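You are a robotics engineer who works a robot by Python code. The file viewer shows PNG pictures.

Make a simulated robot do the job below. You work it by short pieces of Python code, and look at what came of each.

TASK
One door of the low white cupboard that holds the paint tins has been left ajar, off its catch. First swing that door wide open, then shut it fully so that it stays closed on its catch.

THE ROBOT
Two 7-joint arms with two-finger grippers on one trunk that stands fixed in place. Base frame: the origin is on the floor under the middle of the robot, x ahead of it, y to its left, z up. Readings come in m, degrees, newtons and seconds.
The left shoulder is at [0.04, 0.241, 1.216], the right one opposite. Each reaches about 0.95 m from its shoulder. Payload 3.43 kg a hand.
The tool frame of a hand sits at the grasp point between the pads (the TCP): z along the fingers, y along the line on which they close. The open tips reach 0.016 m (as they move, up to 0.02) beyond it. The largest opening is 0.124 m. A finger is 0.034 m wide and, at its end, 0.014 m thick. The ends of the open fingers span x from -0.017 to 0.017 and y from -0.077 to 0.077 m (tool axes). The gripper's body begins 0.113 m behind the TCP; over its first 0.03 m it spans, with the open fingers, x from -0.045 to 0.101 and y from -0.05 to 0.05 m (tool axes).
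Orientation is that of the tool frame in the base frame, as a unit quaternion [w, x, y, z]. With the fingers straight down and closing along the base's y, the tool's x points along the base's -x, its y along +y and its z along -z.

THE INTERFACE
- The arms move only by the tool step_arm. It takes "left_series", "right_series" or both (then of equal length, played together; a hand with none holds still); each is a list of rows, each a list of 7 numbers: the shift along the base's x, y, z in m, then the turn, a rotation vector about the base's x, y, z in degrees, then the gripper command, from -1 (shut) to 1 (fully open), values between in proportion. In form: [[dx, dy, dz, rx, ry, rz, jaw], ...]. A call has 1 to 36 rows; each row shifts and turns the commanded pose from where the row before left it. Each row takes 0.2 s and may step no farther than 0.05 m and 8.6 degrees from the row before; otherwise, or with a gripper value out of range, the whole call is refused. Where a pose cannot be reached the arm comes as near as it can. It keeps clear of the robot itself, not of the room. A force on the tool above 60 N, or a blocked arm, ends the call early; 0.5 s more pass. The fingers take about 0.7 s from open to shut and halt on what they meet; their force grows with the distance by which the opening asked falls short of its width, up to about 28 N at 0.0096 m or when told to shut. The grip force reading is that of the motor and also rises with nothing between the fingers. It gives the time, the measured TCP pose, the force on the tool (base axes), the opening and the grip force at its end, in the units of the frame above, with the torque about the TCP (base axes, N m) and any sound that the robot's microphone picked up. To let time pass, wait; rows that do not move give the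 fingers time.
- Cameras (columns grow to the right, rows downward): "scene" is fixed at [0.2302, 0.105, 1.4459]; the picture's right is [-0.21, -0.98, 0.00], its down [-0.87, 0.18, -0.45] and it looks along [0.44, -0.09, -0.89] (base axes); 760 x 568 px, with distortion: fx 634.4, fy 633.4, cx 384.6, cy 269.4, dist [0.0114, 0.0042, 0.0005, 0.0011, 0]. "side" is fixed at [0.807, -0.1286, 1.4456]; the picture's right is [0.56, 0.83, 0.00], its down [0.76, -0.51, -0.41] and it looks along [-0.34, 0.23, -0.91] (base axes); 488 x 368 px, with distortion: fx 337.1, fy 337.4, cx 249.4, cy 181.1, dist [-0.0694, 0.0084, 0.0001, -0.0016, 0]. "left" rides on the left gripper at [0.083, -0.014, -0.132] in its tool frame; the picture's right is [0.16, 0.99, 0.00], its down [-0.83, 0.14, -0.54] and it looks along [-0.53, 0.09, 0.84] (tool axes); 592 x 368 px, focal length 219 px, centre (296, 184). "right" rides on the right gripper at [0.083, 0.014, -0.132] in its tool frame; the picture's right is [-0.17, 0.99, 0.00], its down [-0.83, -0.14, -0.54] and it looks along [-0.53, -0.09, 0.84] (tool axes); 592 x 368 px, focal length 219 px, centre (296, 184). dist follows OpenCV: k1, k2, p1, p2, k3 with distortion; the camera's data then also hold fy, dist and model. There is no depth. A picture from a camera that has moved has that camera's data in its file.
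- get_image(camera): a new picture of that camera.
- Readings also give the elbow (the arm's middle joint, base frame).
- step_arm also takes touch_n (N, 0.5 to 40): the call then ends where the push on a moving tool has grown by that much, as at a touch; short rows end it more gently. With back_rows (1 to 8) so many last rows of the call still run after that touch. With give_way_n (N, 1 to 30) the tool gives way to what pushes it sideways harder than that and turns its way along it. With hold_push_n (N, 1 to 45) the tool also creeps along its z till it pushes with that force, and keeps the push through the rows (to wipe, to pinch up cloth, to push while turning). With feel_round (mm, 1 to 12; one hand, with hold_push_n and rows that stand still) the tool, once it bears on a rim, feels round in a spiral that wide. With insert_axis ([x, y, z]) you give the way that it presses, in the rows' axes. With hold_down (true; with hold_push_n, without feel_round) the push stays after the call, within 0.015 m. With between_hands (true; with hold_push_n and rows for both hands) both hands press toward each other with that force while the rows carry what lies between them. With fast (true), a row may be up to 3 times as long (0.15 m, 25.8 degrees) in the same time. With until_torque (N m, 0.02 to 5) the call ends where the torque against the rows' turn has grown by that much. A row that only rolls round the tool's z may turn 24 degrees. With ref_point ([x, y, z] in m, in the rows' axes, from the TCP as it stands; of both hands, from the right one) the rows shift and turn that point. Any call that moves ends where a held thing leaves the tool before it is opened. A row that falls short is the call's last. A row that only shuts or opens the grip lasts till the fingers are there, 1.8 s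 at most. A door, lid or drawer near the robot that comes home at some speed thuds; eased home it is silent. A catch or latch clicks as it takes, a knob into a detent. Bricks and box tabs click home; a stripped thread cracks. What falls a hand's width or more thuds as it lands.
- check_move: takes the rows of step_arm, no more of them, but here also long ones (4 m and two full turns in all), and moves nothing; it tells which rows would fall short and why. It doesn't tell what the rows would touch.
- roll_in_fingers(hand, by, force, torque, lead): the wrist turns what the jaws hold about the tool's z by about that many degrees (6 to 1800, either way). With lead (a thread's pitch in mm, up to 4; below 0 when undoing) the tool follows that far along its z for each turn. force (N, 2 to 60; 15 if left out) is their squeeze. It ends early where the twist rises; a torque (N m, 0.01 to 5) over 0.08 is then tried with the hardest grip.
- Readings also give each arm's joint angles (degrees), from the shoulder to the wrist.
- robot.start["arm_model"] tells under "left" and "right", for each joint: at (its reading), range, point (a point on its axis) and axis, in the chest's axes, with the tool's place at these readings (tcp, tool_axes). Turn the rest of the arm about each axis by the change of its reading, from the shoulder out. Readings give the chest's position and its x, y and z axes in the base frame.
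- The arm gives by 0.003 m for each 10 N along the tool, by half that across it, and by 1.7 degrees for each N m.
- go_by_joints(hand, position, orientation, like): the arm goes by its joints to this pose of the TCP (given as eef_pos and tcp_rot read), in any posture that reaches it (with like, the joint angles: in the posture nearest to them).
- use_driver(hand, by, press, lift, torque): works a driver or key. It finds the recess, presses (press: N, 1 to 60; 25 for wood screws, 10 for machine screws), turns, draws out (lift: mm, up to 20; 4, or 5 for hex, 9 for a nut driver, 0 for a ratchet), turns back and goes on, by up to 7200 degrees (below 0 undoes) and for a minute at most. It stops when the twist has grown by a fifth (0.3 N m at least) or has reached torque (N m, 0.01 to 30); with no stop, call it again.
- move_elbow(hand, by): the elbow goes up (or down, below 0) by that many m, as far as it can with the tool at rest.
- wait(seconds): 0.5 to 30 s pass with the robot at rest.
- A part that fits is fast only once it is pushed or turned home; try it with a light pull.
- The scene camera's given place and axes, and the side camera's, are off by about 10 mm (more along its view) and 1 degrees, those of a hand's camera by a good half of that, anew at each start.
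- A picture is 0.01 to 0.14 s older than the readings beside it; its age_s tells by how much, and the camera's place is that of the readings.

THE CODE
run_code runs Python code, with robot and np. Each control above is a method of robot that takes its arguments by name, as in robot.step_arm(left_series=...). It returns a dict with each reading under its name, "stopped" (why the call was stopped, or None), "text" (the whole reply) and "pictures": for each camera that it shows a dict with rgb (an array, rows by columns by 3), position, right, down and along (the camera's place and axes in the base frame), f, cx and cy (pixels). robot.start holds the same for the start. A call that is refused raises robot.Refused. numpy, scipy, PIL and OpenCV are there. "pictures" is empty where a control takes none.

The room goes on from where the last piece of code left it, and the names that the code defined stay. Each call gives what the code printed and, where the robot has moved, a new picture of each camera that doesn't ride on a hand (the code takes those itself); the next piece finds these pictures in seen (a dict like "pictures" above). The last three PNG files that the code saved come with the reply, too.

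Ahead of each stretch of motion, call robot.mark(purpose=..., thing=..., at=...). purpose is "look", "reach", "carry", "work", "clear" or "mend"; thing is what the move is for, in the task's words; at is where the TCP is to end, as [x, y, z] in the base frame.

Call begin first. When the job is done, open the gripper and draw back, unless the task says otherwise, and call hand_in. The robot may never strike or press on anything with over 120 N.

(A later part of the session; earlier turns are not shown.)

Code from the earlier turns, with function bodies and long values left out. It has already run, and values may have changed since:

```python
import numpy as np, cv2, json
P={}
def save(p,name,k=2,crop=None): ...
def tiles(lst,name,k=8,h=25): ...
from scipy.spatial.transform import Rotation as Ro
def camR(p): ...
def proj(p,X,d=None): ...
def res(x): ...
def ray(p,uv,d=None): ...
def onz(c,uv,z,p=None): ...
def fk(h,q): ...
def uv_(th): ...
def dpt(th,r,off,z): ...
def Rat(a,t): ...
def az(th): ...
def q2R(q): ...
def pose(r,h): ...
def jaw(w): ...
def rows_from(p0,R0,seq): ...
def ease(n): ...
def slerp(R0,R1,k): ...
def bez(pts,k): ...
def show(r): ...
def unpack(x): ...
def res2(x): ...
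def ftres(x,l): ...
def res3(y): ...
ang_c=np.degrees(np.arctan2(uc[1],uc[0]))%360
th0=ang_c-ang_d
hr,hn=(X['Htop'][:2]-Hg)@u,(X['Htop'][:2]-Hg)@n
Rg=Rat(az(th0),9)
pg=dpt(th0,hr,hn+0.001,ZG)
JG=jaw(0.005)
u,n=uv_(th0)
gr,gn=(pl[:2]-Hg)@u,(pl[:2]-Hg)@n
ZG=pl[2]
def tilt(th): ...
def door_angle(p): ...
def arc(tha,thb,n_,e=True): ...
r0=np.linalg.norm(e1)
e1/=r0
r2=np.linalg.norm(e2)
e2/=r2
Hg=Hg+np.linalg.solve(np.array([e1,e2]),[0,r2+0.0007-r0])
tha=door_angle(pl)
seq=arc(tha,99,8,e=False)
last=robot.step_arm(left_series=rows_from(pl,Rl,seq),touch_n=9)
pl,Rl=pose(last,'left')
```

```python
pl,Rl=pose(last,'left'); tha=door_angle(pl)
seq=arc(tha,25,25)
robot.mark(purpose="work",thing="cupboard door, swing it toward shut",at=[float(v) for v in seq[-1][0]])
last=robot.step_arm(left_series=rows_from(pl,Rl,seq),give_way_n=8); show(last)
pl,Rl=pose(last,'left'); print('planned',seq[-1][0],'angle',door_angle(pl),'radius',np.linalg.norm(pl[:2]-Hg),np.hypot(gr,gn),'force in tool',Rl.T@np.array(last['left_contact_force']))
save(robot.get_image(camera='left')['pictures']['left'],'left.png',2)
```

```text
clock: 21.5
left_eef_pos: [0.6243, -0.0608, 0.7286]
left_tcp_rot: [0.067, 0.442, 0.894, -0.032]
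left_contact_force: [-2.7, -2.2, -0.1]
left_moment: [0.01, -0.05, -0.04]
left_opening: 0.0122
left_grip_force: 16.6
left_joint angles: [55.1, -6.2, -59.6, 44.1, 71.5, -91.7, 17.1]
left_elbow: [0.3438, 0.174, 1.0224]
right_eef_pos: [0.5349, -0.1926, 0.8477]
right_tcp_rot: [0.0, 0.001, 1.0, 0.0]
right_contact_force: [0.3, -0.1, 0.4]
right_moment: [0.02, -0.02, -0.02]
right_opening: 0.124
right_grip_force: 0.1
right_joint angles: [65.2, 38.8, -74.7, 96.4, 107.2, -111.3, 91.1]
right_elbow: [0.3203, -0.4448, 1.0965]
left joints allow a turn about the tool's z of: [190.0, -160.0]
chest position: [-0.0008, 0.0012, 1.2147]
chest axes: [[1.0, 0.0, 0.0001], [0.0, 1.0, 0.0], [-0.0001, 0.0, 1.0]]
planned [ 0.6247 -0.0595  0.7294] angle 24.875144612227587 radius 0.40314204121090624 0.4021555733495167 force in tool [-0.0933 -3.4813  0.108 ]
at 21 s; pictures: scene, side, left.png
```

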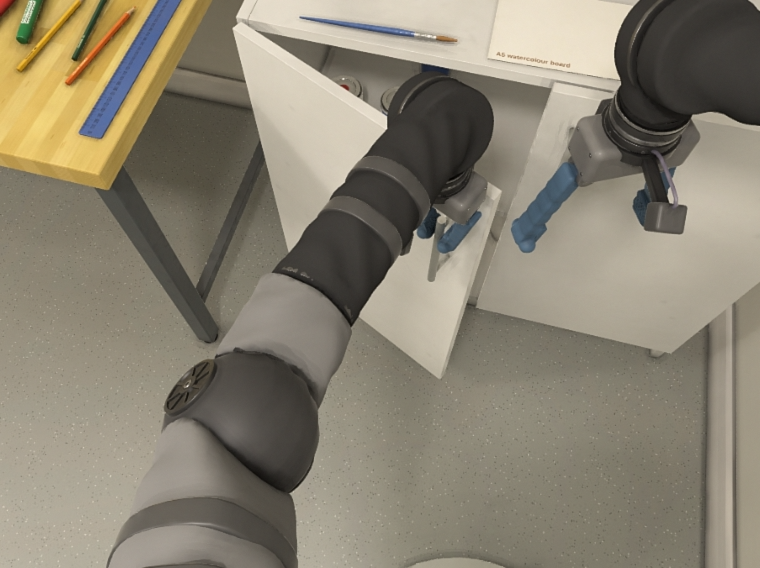

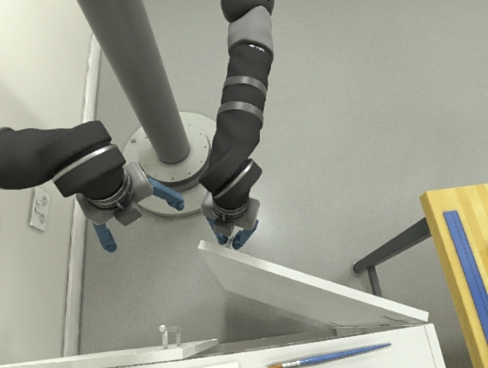

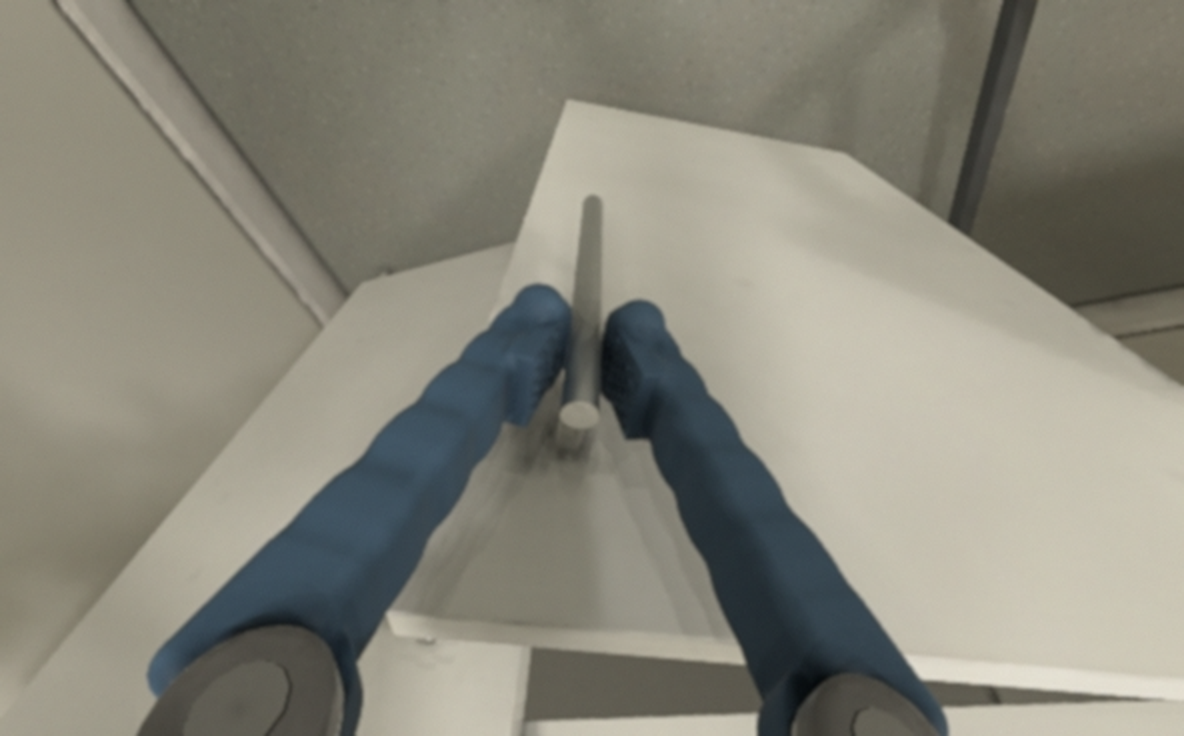

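```python
pl,Rl=pose(last,'left'); thd=door_angle(pl); u,n=uv_(thd); n3=np.array([*n,0])
home=np.array([0.505,0.25,0.886]); Rh=Rat(-15,0)
seq=[(pl,Rl,jaw(0.04))]*2
seq+=[(bez([pl,pl+[0,0,0.09]+0.04*n3,[0.54,0.08,0.88],home],k),slerp(Rl,Rh,k**1.5),jaw(0.04+0.084*k)) for k in ease(15)]
robot.mark(purpose="clear",thing="handle of the cupboard door",at=[float(v) for v in home])
last=robot.step_arm(left_series=rows_from(pl,Rl,seq)); show(last)
pr,Rr=pose(last,'right'); Rp=Rat(-15,55); RP,ZP=0.35,0.762
pp=dpt(thd,RP,0.040,ZP)
seqR=[(bez([pr,dpt(thd,0.44,0.09,0.86),dpt(thd,0.36,0.09,0.81),pp],k),slerp(Rr,Rp,min(1,k*1.1)),jaw(0.124*max(0,1-1.5*k))) for k in ease(14)]
rowsR=rows_from(pr,Rr,seqR); print(np.round(rowsR,3))
def clear(p,R,w,th):
    u,n=uv_(th); best=[9,9]
    pts=[(np.array([sx*0.012,sg*((w/2+0.008)*(1-f)+0.042*f),0.012-0.125*f]),0.008) for sx in(-1,1) for sg in(-1,1) for f in np.linspace(0,1,14)]+[(np.array([0.083,0.014,-0.132]),0.03)]
    for q,rad in pts:
        W=p+R@q; r,o,z=(W[:2]-Hg)@u,(W[:2]-Hg)@n,W[2]
        best[0]=min(best[0],np.linalg.norm([max(r-0.447,0),max(o,-0.017-o,0),max(z-0.797,0)])-rad)
        best[1]=min(best[1],np.linalg.norm([r-0.401,max(o-0.039,0),max(z-0.753,0)])-rad-0.006)
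    return np.round(best,3)
for p,R,j in seqR: print(clear(p,R,(j+1)*0.062+0.02*(j>-1),thd),end=' ')
push=[(dpt(t_,RP,0.026,ZP),Rp,-1) for t_ in [thd,20,15,10,5,0,-1.5]]
print([clear(p,R,0,t_) for (p,R,j),t_ in zip(push,[thd,20,15,10,5,0,-1.5])])
print(robot.check_move(right_series=rows_from(pr,Rr,seqR+push))['text'])
print('door corner now',onz('scene',(494.7,199.3),0.7946))
tiles([(P['scene'],(495,200)),(robot.get_image(camera='scene')['pictures']['scene'],(495,200))],'t.png')
```

```text
clock: 25.8
left_eef_pos: [0.5061, 0.2508, 0.888]
left_tcp_rot: [0.0, 0.129, 0.992, 0.0]
left_contact_force: [0.2, -0.1, -0.2]
left_moment: [-0.01, -0.01, 0.02]
left_opening: 0.1233
left_grip_force: 0.0
left_joint angles: [54.7, 45.3, -55.9, 105.4, 114.8, -129.0, 81.8]
left_elbow: [0.2751, 0.4835, 1.069]
right_eef_pos: [0.5349, -0.1926, 0.8477]
right_tcp_rot: [0.0, 0.001, 1.0, 0.0]
right_contact_force: [-0.2, -0.8, 0.2]
right_moment: [0.0, 0.02, 0.01]
right_opening: 0.124
right_grip_force: 0.0
right_joint angles: [65.2, 38.8, -74.7, 96.4, 107.2, -111.3, 91.1]
right_elbow: [0.3203, -0.4448, 1.0965]
left joints allow a turn about the tool's z of: [270.0, -100.0]
chest position: [-0.0007, 0.0013, 1.2147]
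chest axes: [[1.0, 0.0, 0.0], [0.0, 1.0, 0.0], [0.0, 0.0, 1.0]]
[[ 0.001  0.006  0.    -0.1   -0.754 -0.189  0.962]
 [ 0.003  0.016  0.001 -0.295 -2.224 -0.558  0.851]
 [ 0.006  0.024  0.001 -0.475 -3.582 -0.899  0.673]
 [ 0.009  0.028 -0.001 -0.632 -4.761 -1.195  0.435]
 [ 0.012  0.029 -0.004 -0.756 -5.701 -1.431  0.151]
 [ 0.014  0.026 -0.007 -0.843 -6.355 -1.595 -0.166]
 [ 0.016  0.021 -0.01  -0.888 -6.69  -1.679 -0.5  ]
 [ 0.016  0.014 -0.012 -0.888 -6.69  -1.679 -0.834]
 [ 0.015  0.008 -0.013 -0.843 -6.355 -1.595 -1.   ]
 [ 0.013  0.002 -0.013 -0.756 -5.701 -1.431 -1.   ]
 [ 0.011 -0.002 -0.011 -0.632 -4.761 -1.195 -1.   ]
 [ 0.008 -0.004 -0.009 -0.145 -1.093 -0.274 -1.   ]
 [ 0.004 -0.003 -0.005  0.     0.     0.    -1.   ]
 [ 0.001 -0.001 -0.002  0.     0.     0.    -1.   ]]
[0.068 0.108] [0.068 0.102] [0.07  0.094] [0.077 0.086] [0.052 0.08 ] [0.035 0.076] [0.037 0.058] [0.04  0.037] [0.043 0.031] [0.036 0.028] [0.028 0.024] [0.021 0.018] [0.016 0.015] [0.014 0.013] [array([-0.  ,  0.01]), array([-0.   ,  0.011]), array([-0.001,  0.012]), array([-0.   ,  0.014]), array([-0.   ,  0.016]), array([-0.   ,  0.018]), array([0.   , 0.019])]
every row is in reach
door corner now [ 0.6137 -0.122   0.7946]
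at 26 s; pictures: scene, side, t.png
```

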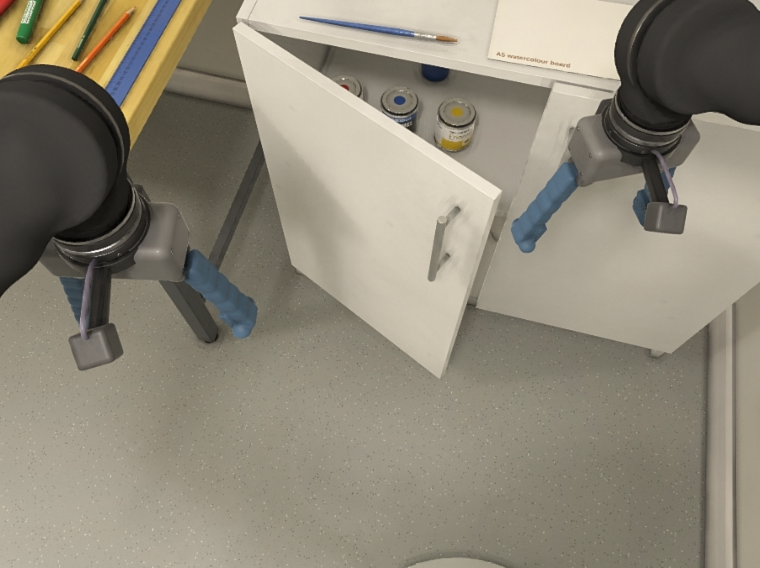

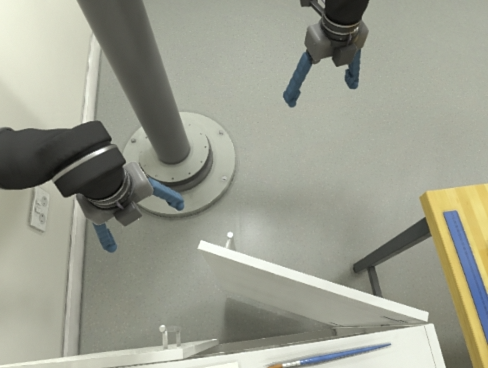

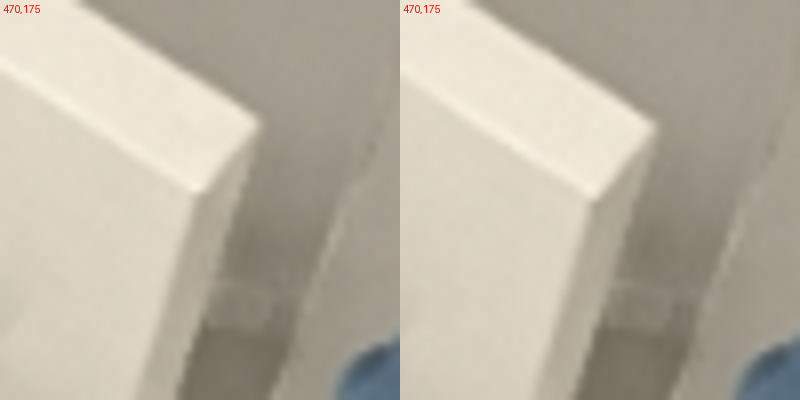

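```python
pr,Rr=pose(last,'right'); Rp=Rat(-20,55); RP,ZP=0.335,0.763
pp=dpt(thd,RP,0.040,ZP)
seqR=[(bez([pr,dpt(thd,0.44,0.09,0.86),dpt(thd,0.345,0.09,0.82),pp],k),slerp(Rr,Rp,min(1,k*1.05)),jaw(0.124*max(0,1-1.5*k))) for k in ease(14)]
for p,R,j in seqR: print(clear(p,R,(j+1)*0.062+0.02*(j>-1),thd),end=' ')
push=[(dpt(t_,RP,0.026,ZP),Rp,-1) for t_ in [thd,20,15,10,5,0,-1.5]]
print([clear(p,R,0,t_) for (p,R,j),t_ in zip(push,[thd,20,15,10,5,0,-1.5])])
c=robot.check_move(right_series=rows_from(pr,Rr,seqR+push))['text']; print(c)
if 'every row is in reach' in c:
    robot.mark(purpose="reach",thing="face of the cupboard door",at=[float(v) for v in pp])
    last=robot.step_arm(right_series=rows_from(pr,Rr,seqR)); show(last)
    save(robot.get_image(camera='right')['pictures']['right'],'right.png',2)
```

```text
[0.068 0.108] [0.067 0.102] [0.07  0.093] [0.076 0.086] [0.052 0.08 ] [0.037 0.077] [0.04  0.059] [0.042 0.041] [0.044 0.041] [0.036 0.04 ] [0.028 0.037] [0.021 0.032] [0.015 0.029] [0.014 0.027] [array([-0.   ,  0.022]), array([-0.001,  0.024]), array([-0.   ,  0.027]), array([-0.  ,  0.03]), array([-0.   ,  0.032]), array([0.   , 0.034]), array([0.001, 0.035])]
every row is in reach
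clock: 28.9
left_eef_pos: [0.5062, 0.2508, 0.8879]
left_tcp_rot: [-0.001, 0.129, 0.992, 0.001]
left_contact_force: [-0.4, 0.0, 0.2]
left_moment: [-0.02, 0.05, 0.01]
left_opening: 0.1233
left_grip_force: 0.0
left_joint angles: [54.8, 45.3, -56.0, 105.3, 114.8, -129.1, 81.9]
left_elbow: [0.2756, 0.4844, 1.0716]
right_eef_pos: [0.6766, -0.019, 0.7638]
right_tcp_rot: [0.454, 0.153, 0.874, -0.081]
right_contact_force: [0.4, 0.6, -0.4]
right_moment: [0.02, 0.02, -0.02]
right_opening: 0.0
right_grip_force: 26.3
right_joint angles: [57.9, 3.5, -94.5, 66.7, 34.1, -94.7, 132.2]
right_elbow: [0.3474, -0.2313, 1.0208]
right joints allow a turn about the tool's z of: [80.0, -330.0]
chest position: [-0.0007, 0.0013, 1.2147]
chest axes: [[1.0, 0.0, 0.0], [0.0, 1.0, 0.0], [0.0, 0.0, 1.0]]
at 29 s; pictures: scene, side, right.png
```

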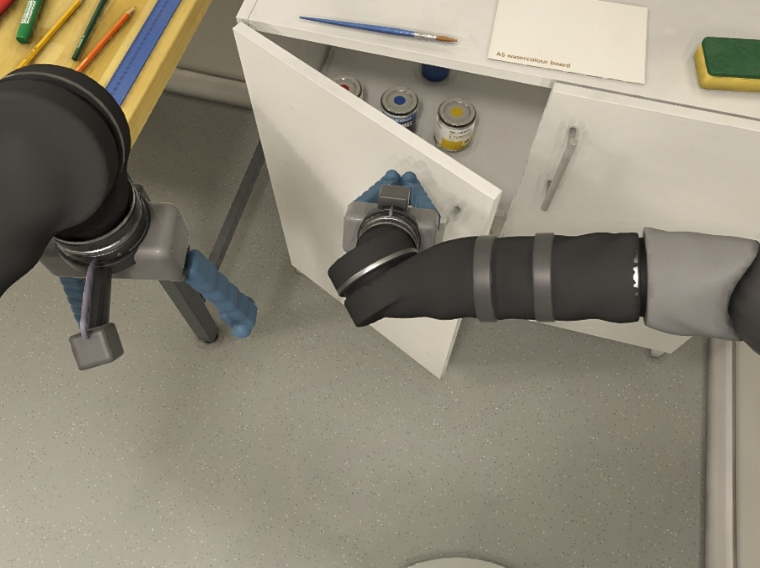

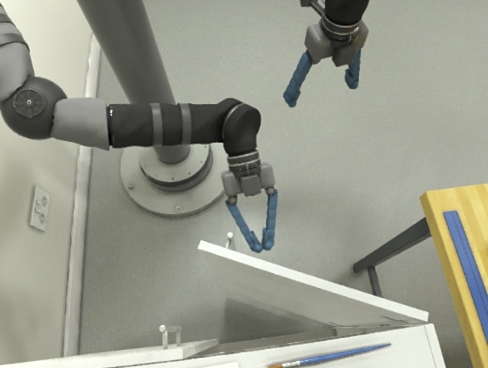

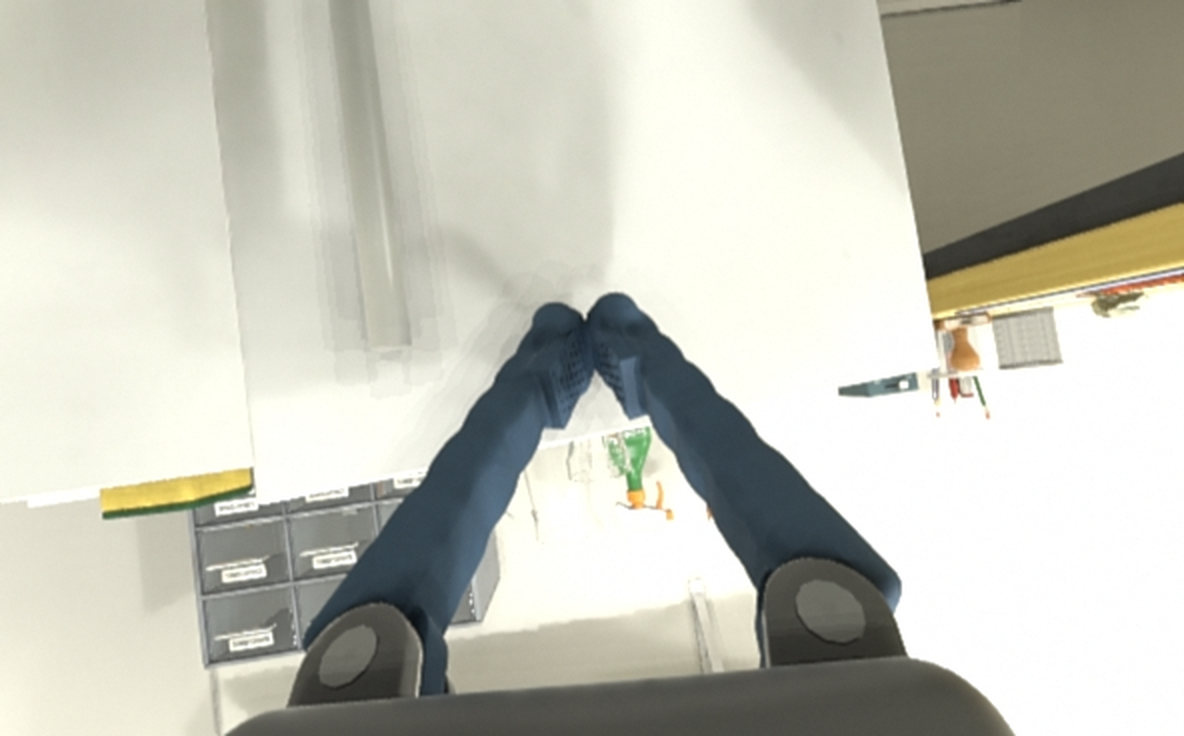

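```python
pr,Rr=pose(last,'right')
ta=thd+np.degrees(0.014/RP)
N=15; w=np.minimum(1,np.minimum((np.arange(N)+0.7)/4.5,(N-np.arange(N))/4.5)); ks=np.cumsum(w)/w.sum()
seq=[(dpt(ta+(4.5-ta)*k,RP,0.026,ZP),Rp,-1) for k in ks]
robot.mark(purpose="work",thing="cupboard door, push it shut on its catch",at=[float(v) for v in dpt(0,RP,0.026,ZP)])
last=robot.step_arm(right_series=rows_from(pr,Rr,seq)); show(last)
save(robot.get_image(camera='right')['pictures']['right'],'right.png',2)
save(robot.get_image(camera='side')['pictures']['side'],'sd1.png',4,(120,240,460,368))
```

```text
clock: 32.2
left_eef_pos: [0.5062, 0.2509, 0.8879]
left_tcp_rot: [-0.001, 0.129, 0.992, 0.0]
left_contact_force: [-0.1, -0.5, 0.1]
left_moment: [0.0, 0.01, 0.03]
left_opening: 0.1233
left_grip_force: 0.1
left_joint angles: [54.8, 45.3, -56.0, 105.3, 114.8, -129.1, 81.9]
left_elbow: [0.2767, 0.4845, 1.069]
right_eef_pos: [0.7673, -0.1171, 0.7619]
right_tcp_rot: [0.454, 0.152, 0.874, -0.081]
right_contact_force: [0.5, 0.2, 0.2]
right_moment: [0.01, 0.01, -0.01]
right_opening: 0.0
right_grip_force: 26.3
right_joint angles: [63.5, 8.2, -98.1, 53.9, 32.5, -72.1, 120.8]
right_elbow: [0.3671, -0.2619, 1.047]
right joints allow a turn about the tool's z of: [100.0, -310.0]
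chest position: [-0.0007, 0.0013, 1.2147]
chest axes: [[1.0, 0.0, 0.0], [0.0, 1.0, 0.0], [0.0, 0.0, 1.0]]
heard: click
at 32 s; pictures: scene, side, right.png, sd1.png
```

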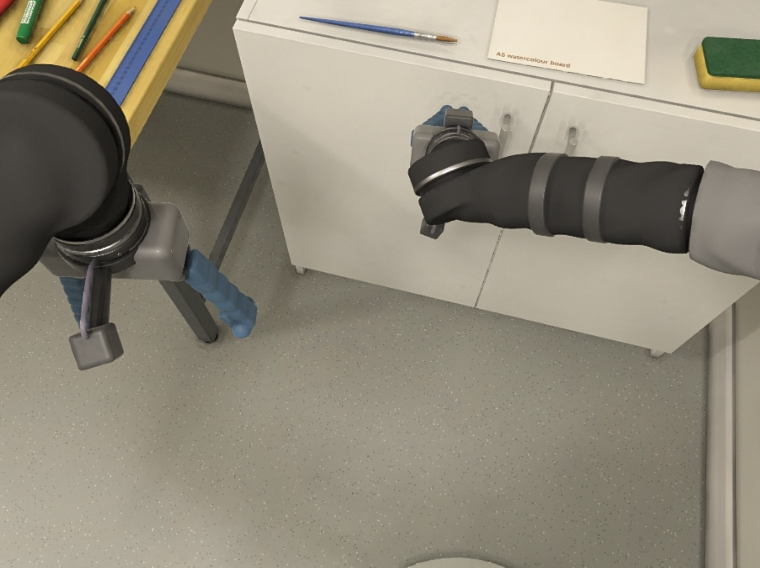

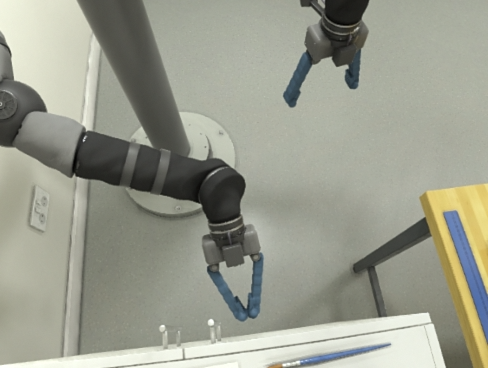

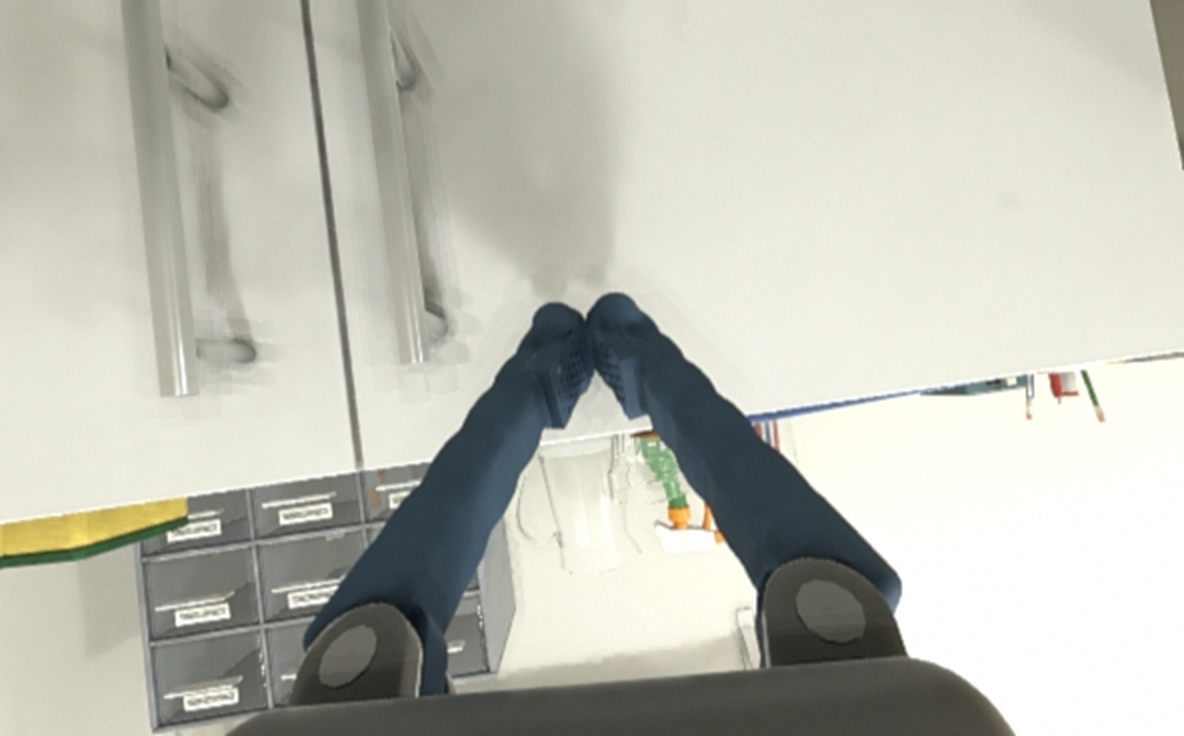

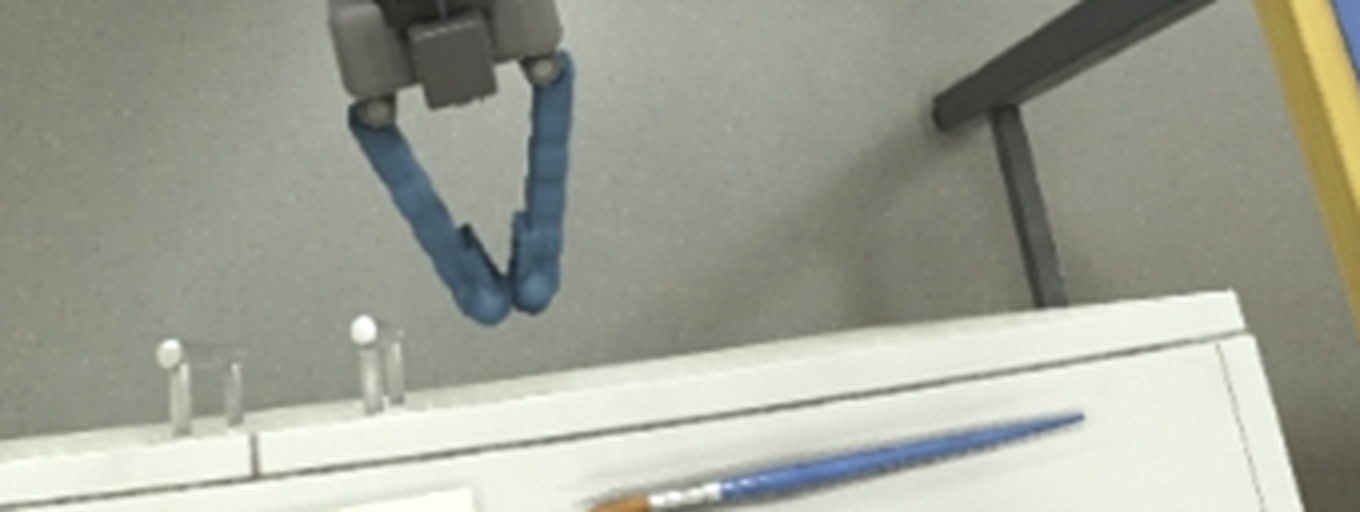

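```python
a=robot.get_image(camera='scene')['pictures']['scene']; b=robot.get_image(camera='side')['pictures']['side']
tiles([(a,(551,88)),(b,(184,348)),(a,(477,300))],'t.png',k=12,h=20)
```

```text
at 32 s; pictures: t.png
```

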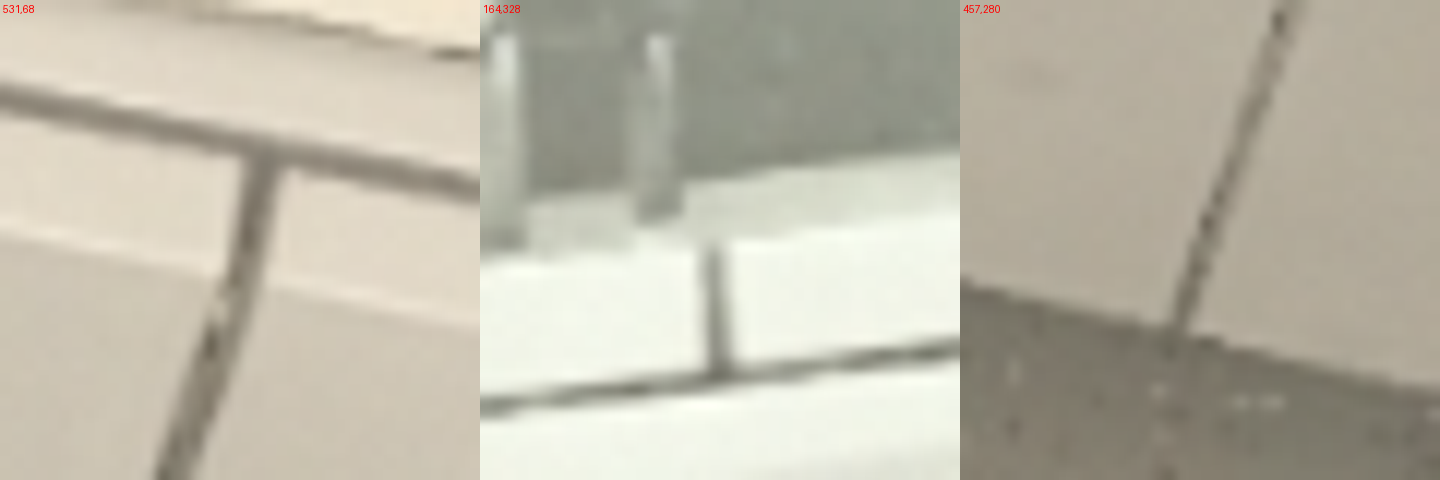

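```python
pr,Rr=pose(last,'right'); endp=np.array([0.58,-0.14,0.87]); Re=Rat(-10,25)
seq=[(bez([pr,pr-0.12*Rr[:,2],endp],k),slerp(Rr,Re,k**1.5),jaw(0.124*np.clip((k-0.25)/0.6,0,1))) for k in ease(11)]
robot.mark(purpose="clear",thing="cupboard door",at=[float(v) for v in endp])
last=robot.step_arm(right_series=rows_from(pr,Rr,seq)); show(last)
a=robot.get_image(camera='scene')['pictures']['scene']; b=robot.get_image(camera='side')['pictures']['side']
tiles([(a,(551,88)),(b,(184,348)),(a,(477,300))],'t.png',k=12,h=20)
```

```text
clock: 35.0
left_eef_pos: [0.5062, 0.251, 0.8878]
left_tcp_rot: [-0.001, 0.129, 0.992, 0.0]
left_contact_force: [-0.1, 0.7, -0.7]
left_moment: [0.01, -0.01, 0.01]
left_opening: 0.1233
left_grip_force: 0.0
left_joint angles: [54.8, 45.3, -56.0, 105.3, 114.8, -129.1, 81.9]
left_elbow: [0.2767, 0.4845, 1.069]
right_eef_pos: [0.58, -0.1402, 0.8715]
right_tcp_rot: [0.217, 0.086, 0.972, -0.018]
right_contact_force: [-0.8, -0.5, 0.1]
right_moment: [-0.03, 0.03, 0.01]
right_opening: 0.1237
right_grip_force: 0.0
right_joint angles: [71.1, 35.1, -86.0, 106.3, 79.6, -101.3, 114.4]
right_elbow: [0.3387, -0.4268, 1.116]
right joints allow a turn about the tool's z of: [60.0, -290.0]
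chest position: [-0.0007, 0.0013, 1.2147]
chest axes: [[1.0, 0.0, 0.0], [0.0, 1.0, 0.0], [0.0, 0.0, 1.0]]
at 35 s; pictures: scene, side, t.png
```

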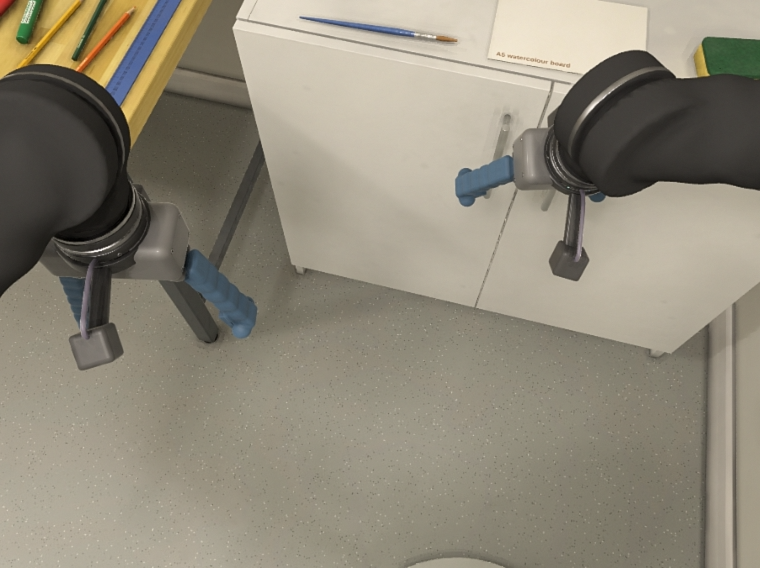

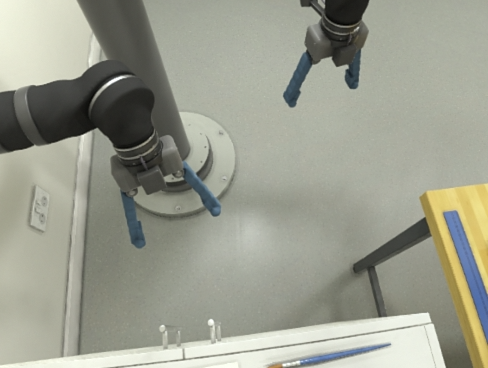

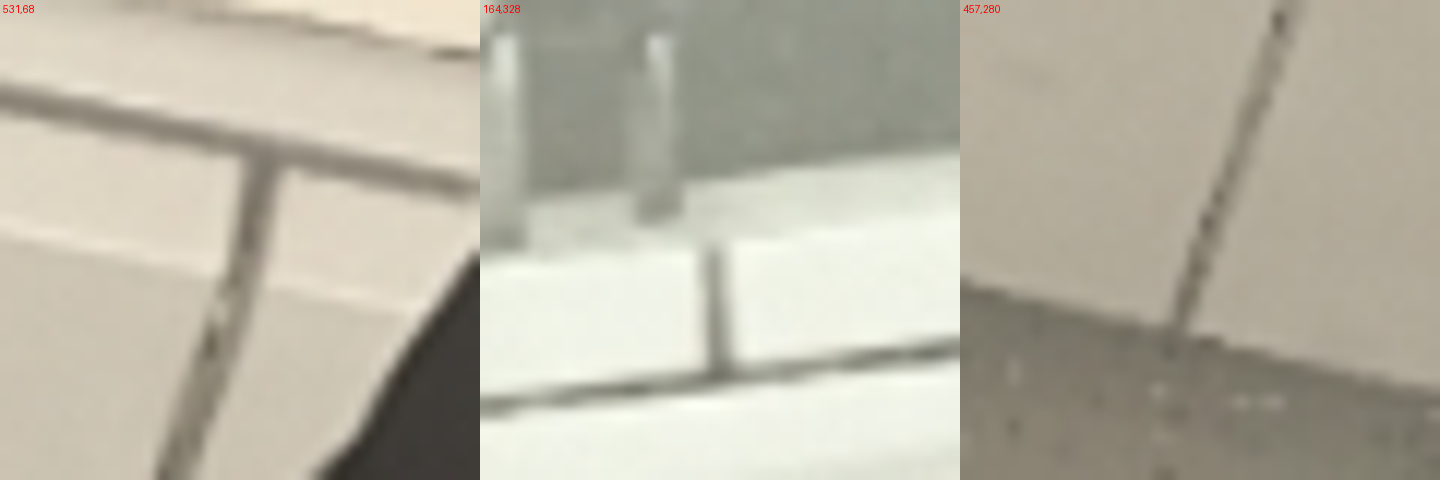

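Request:
hand_in()

```text
Handed in.
```

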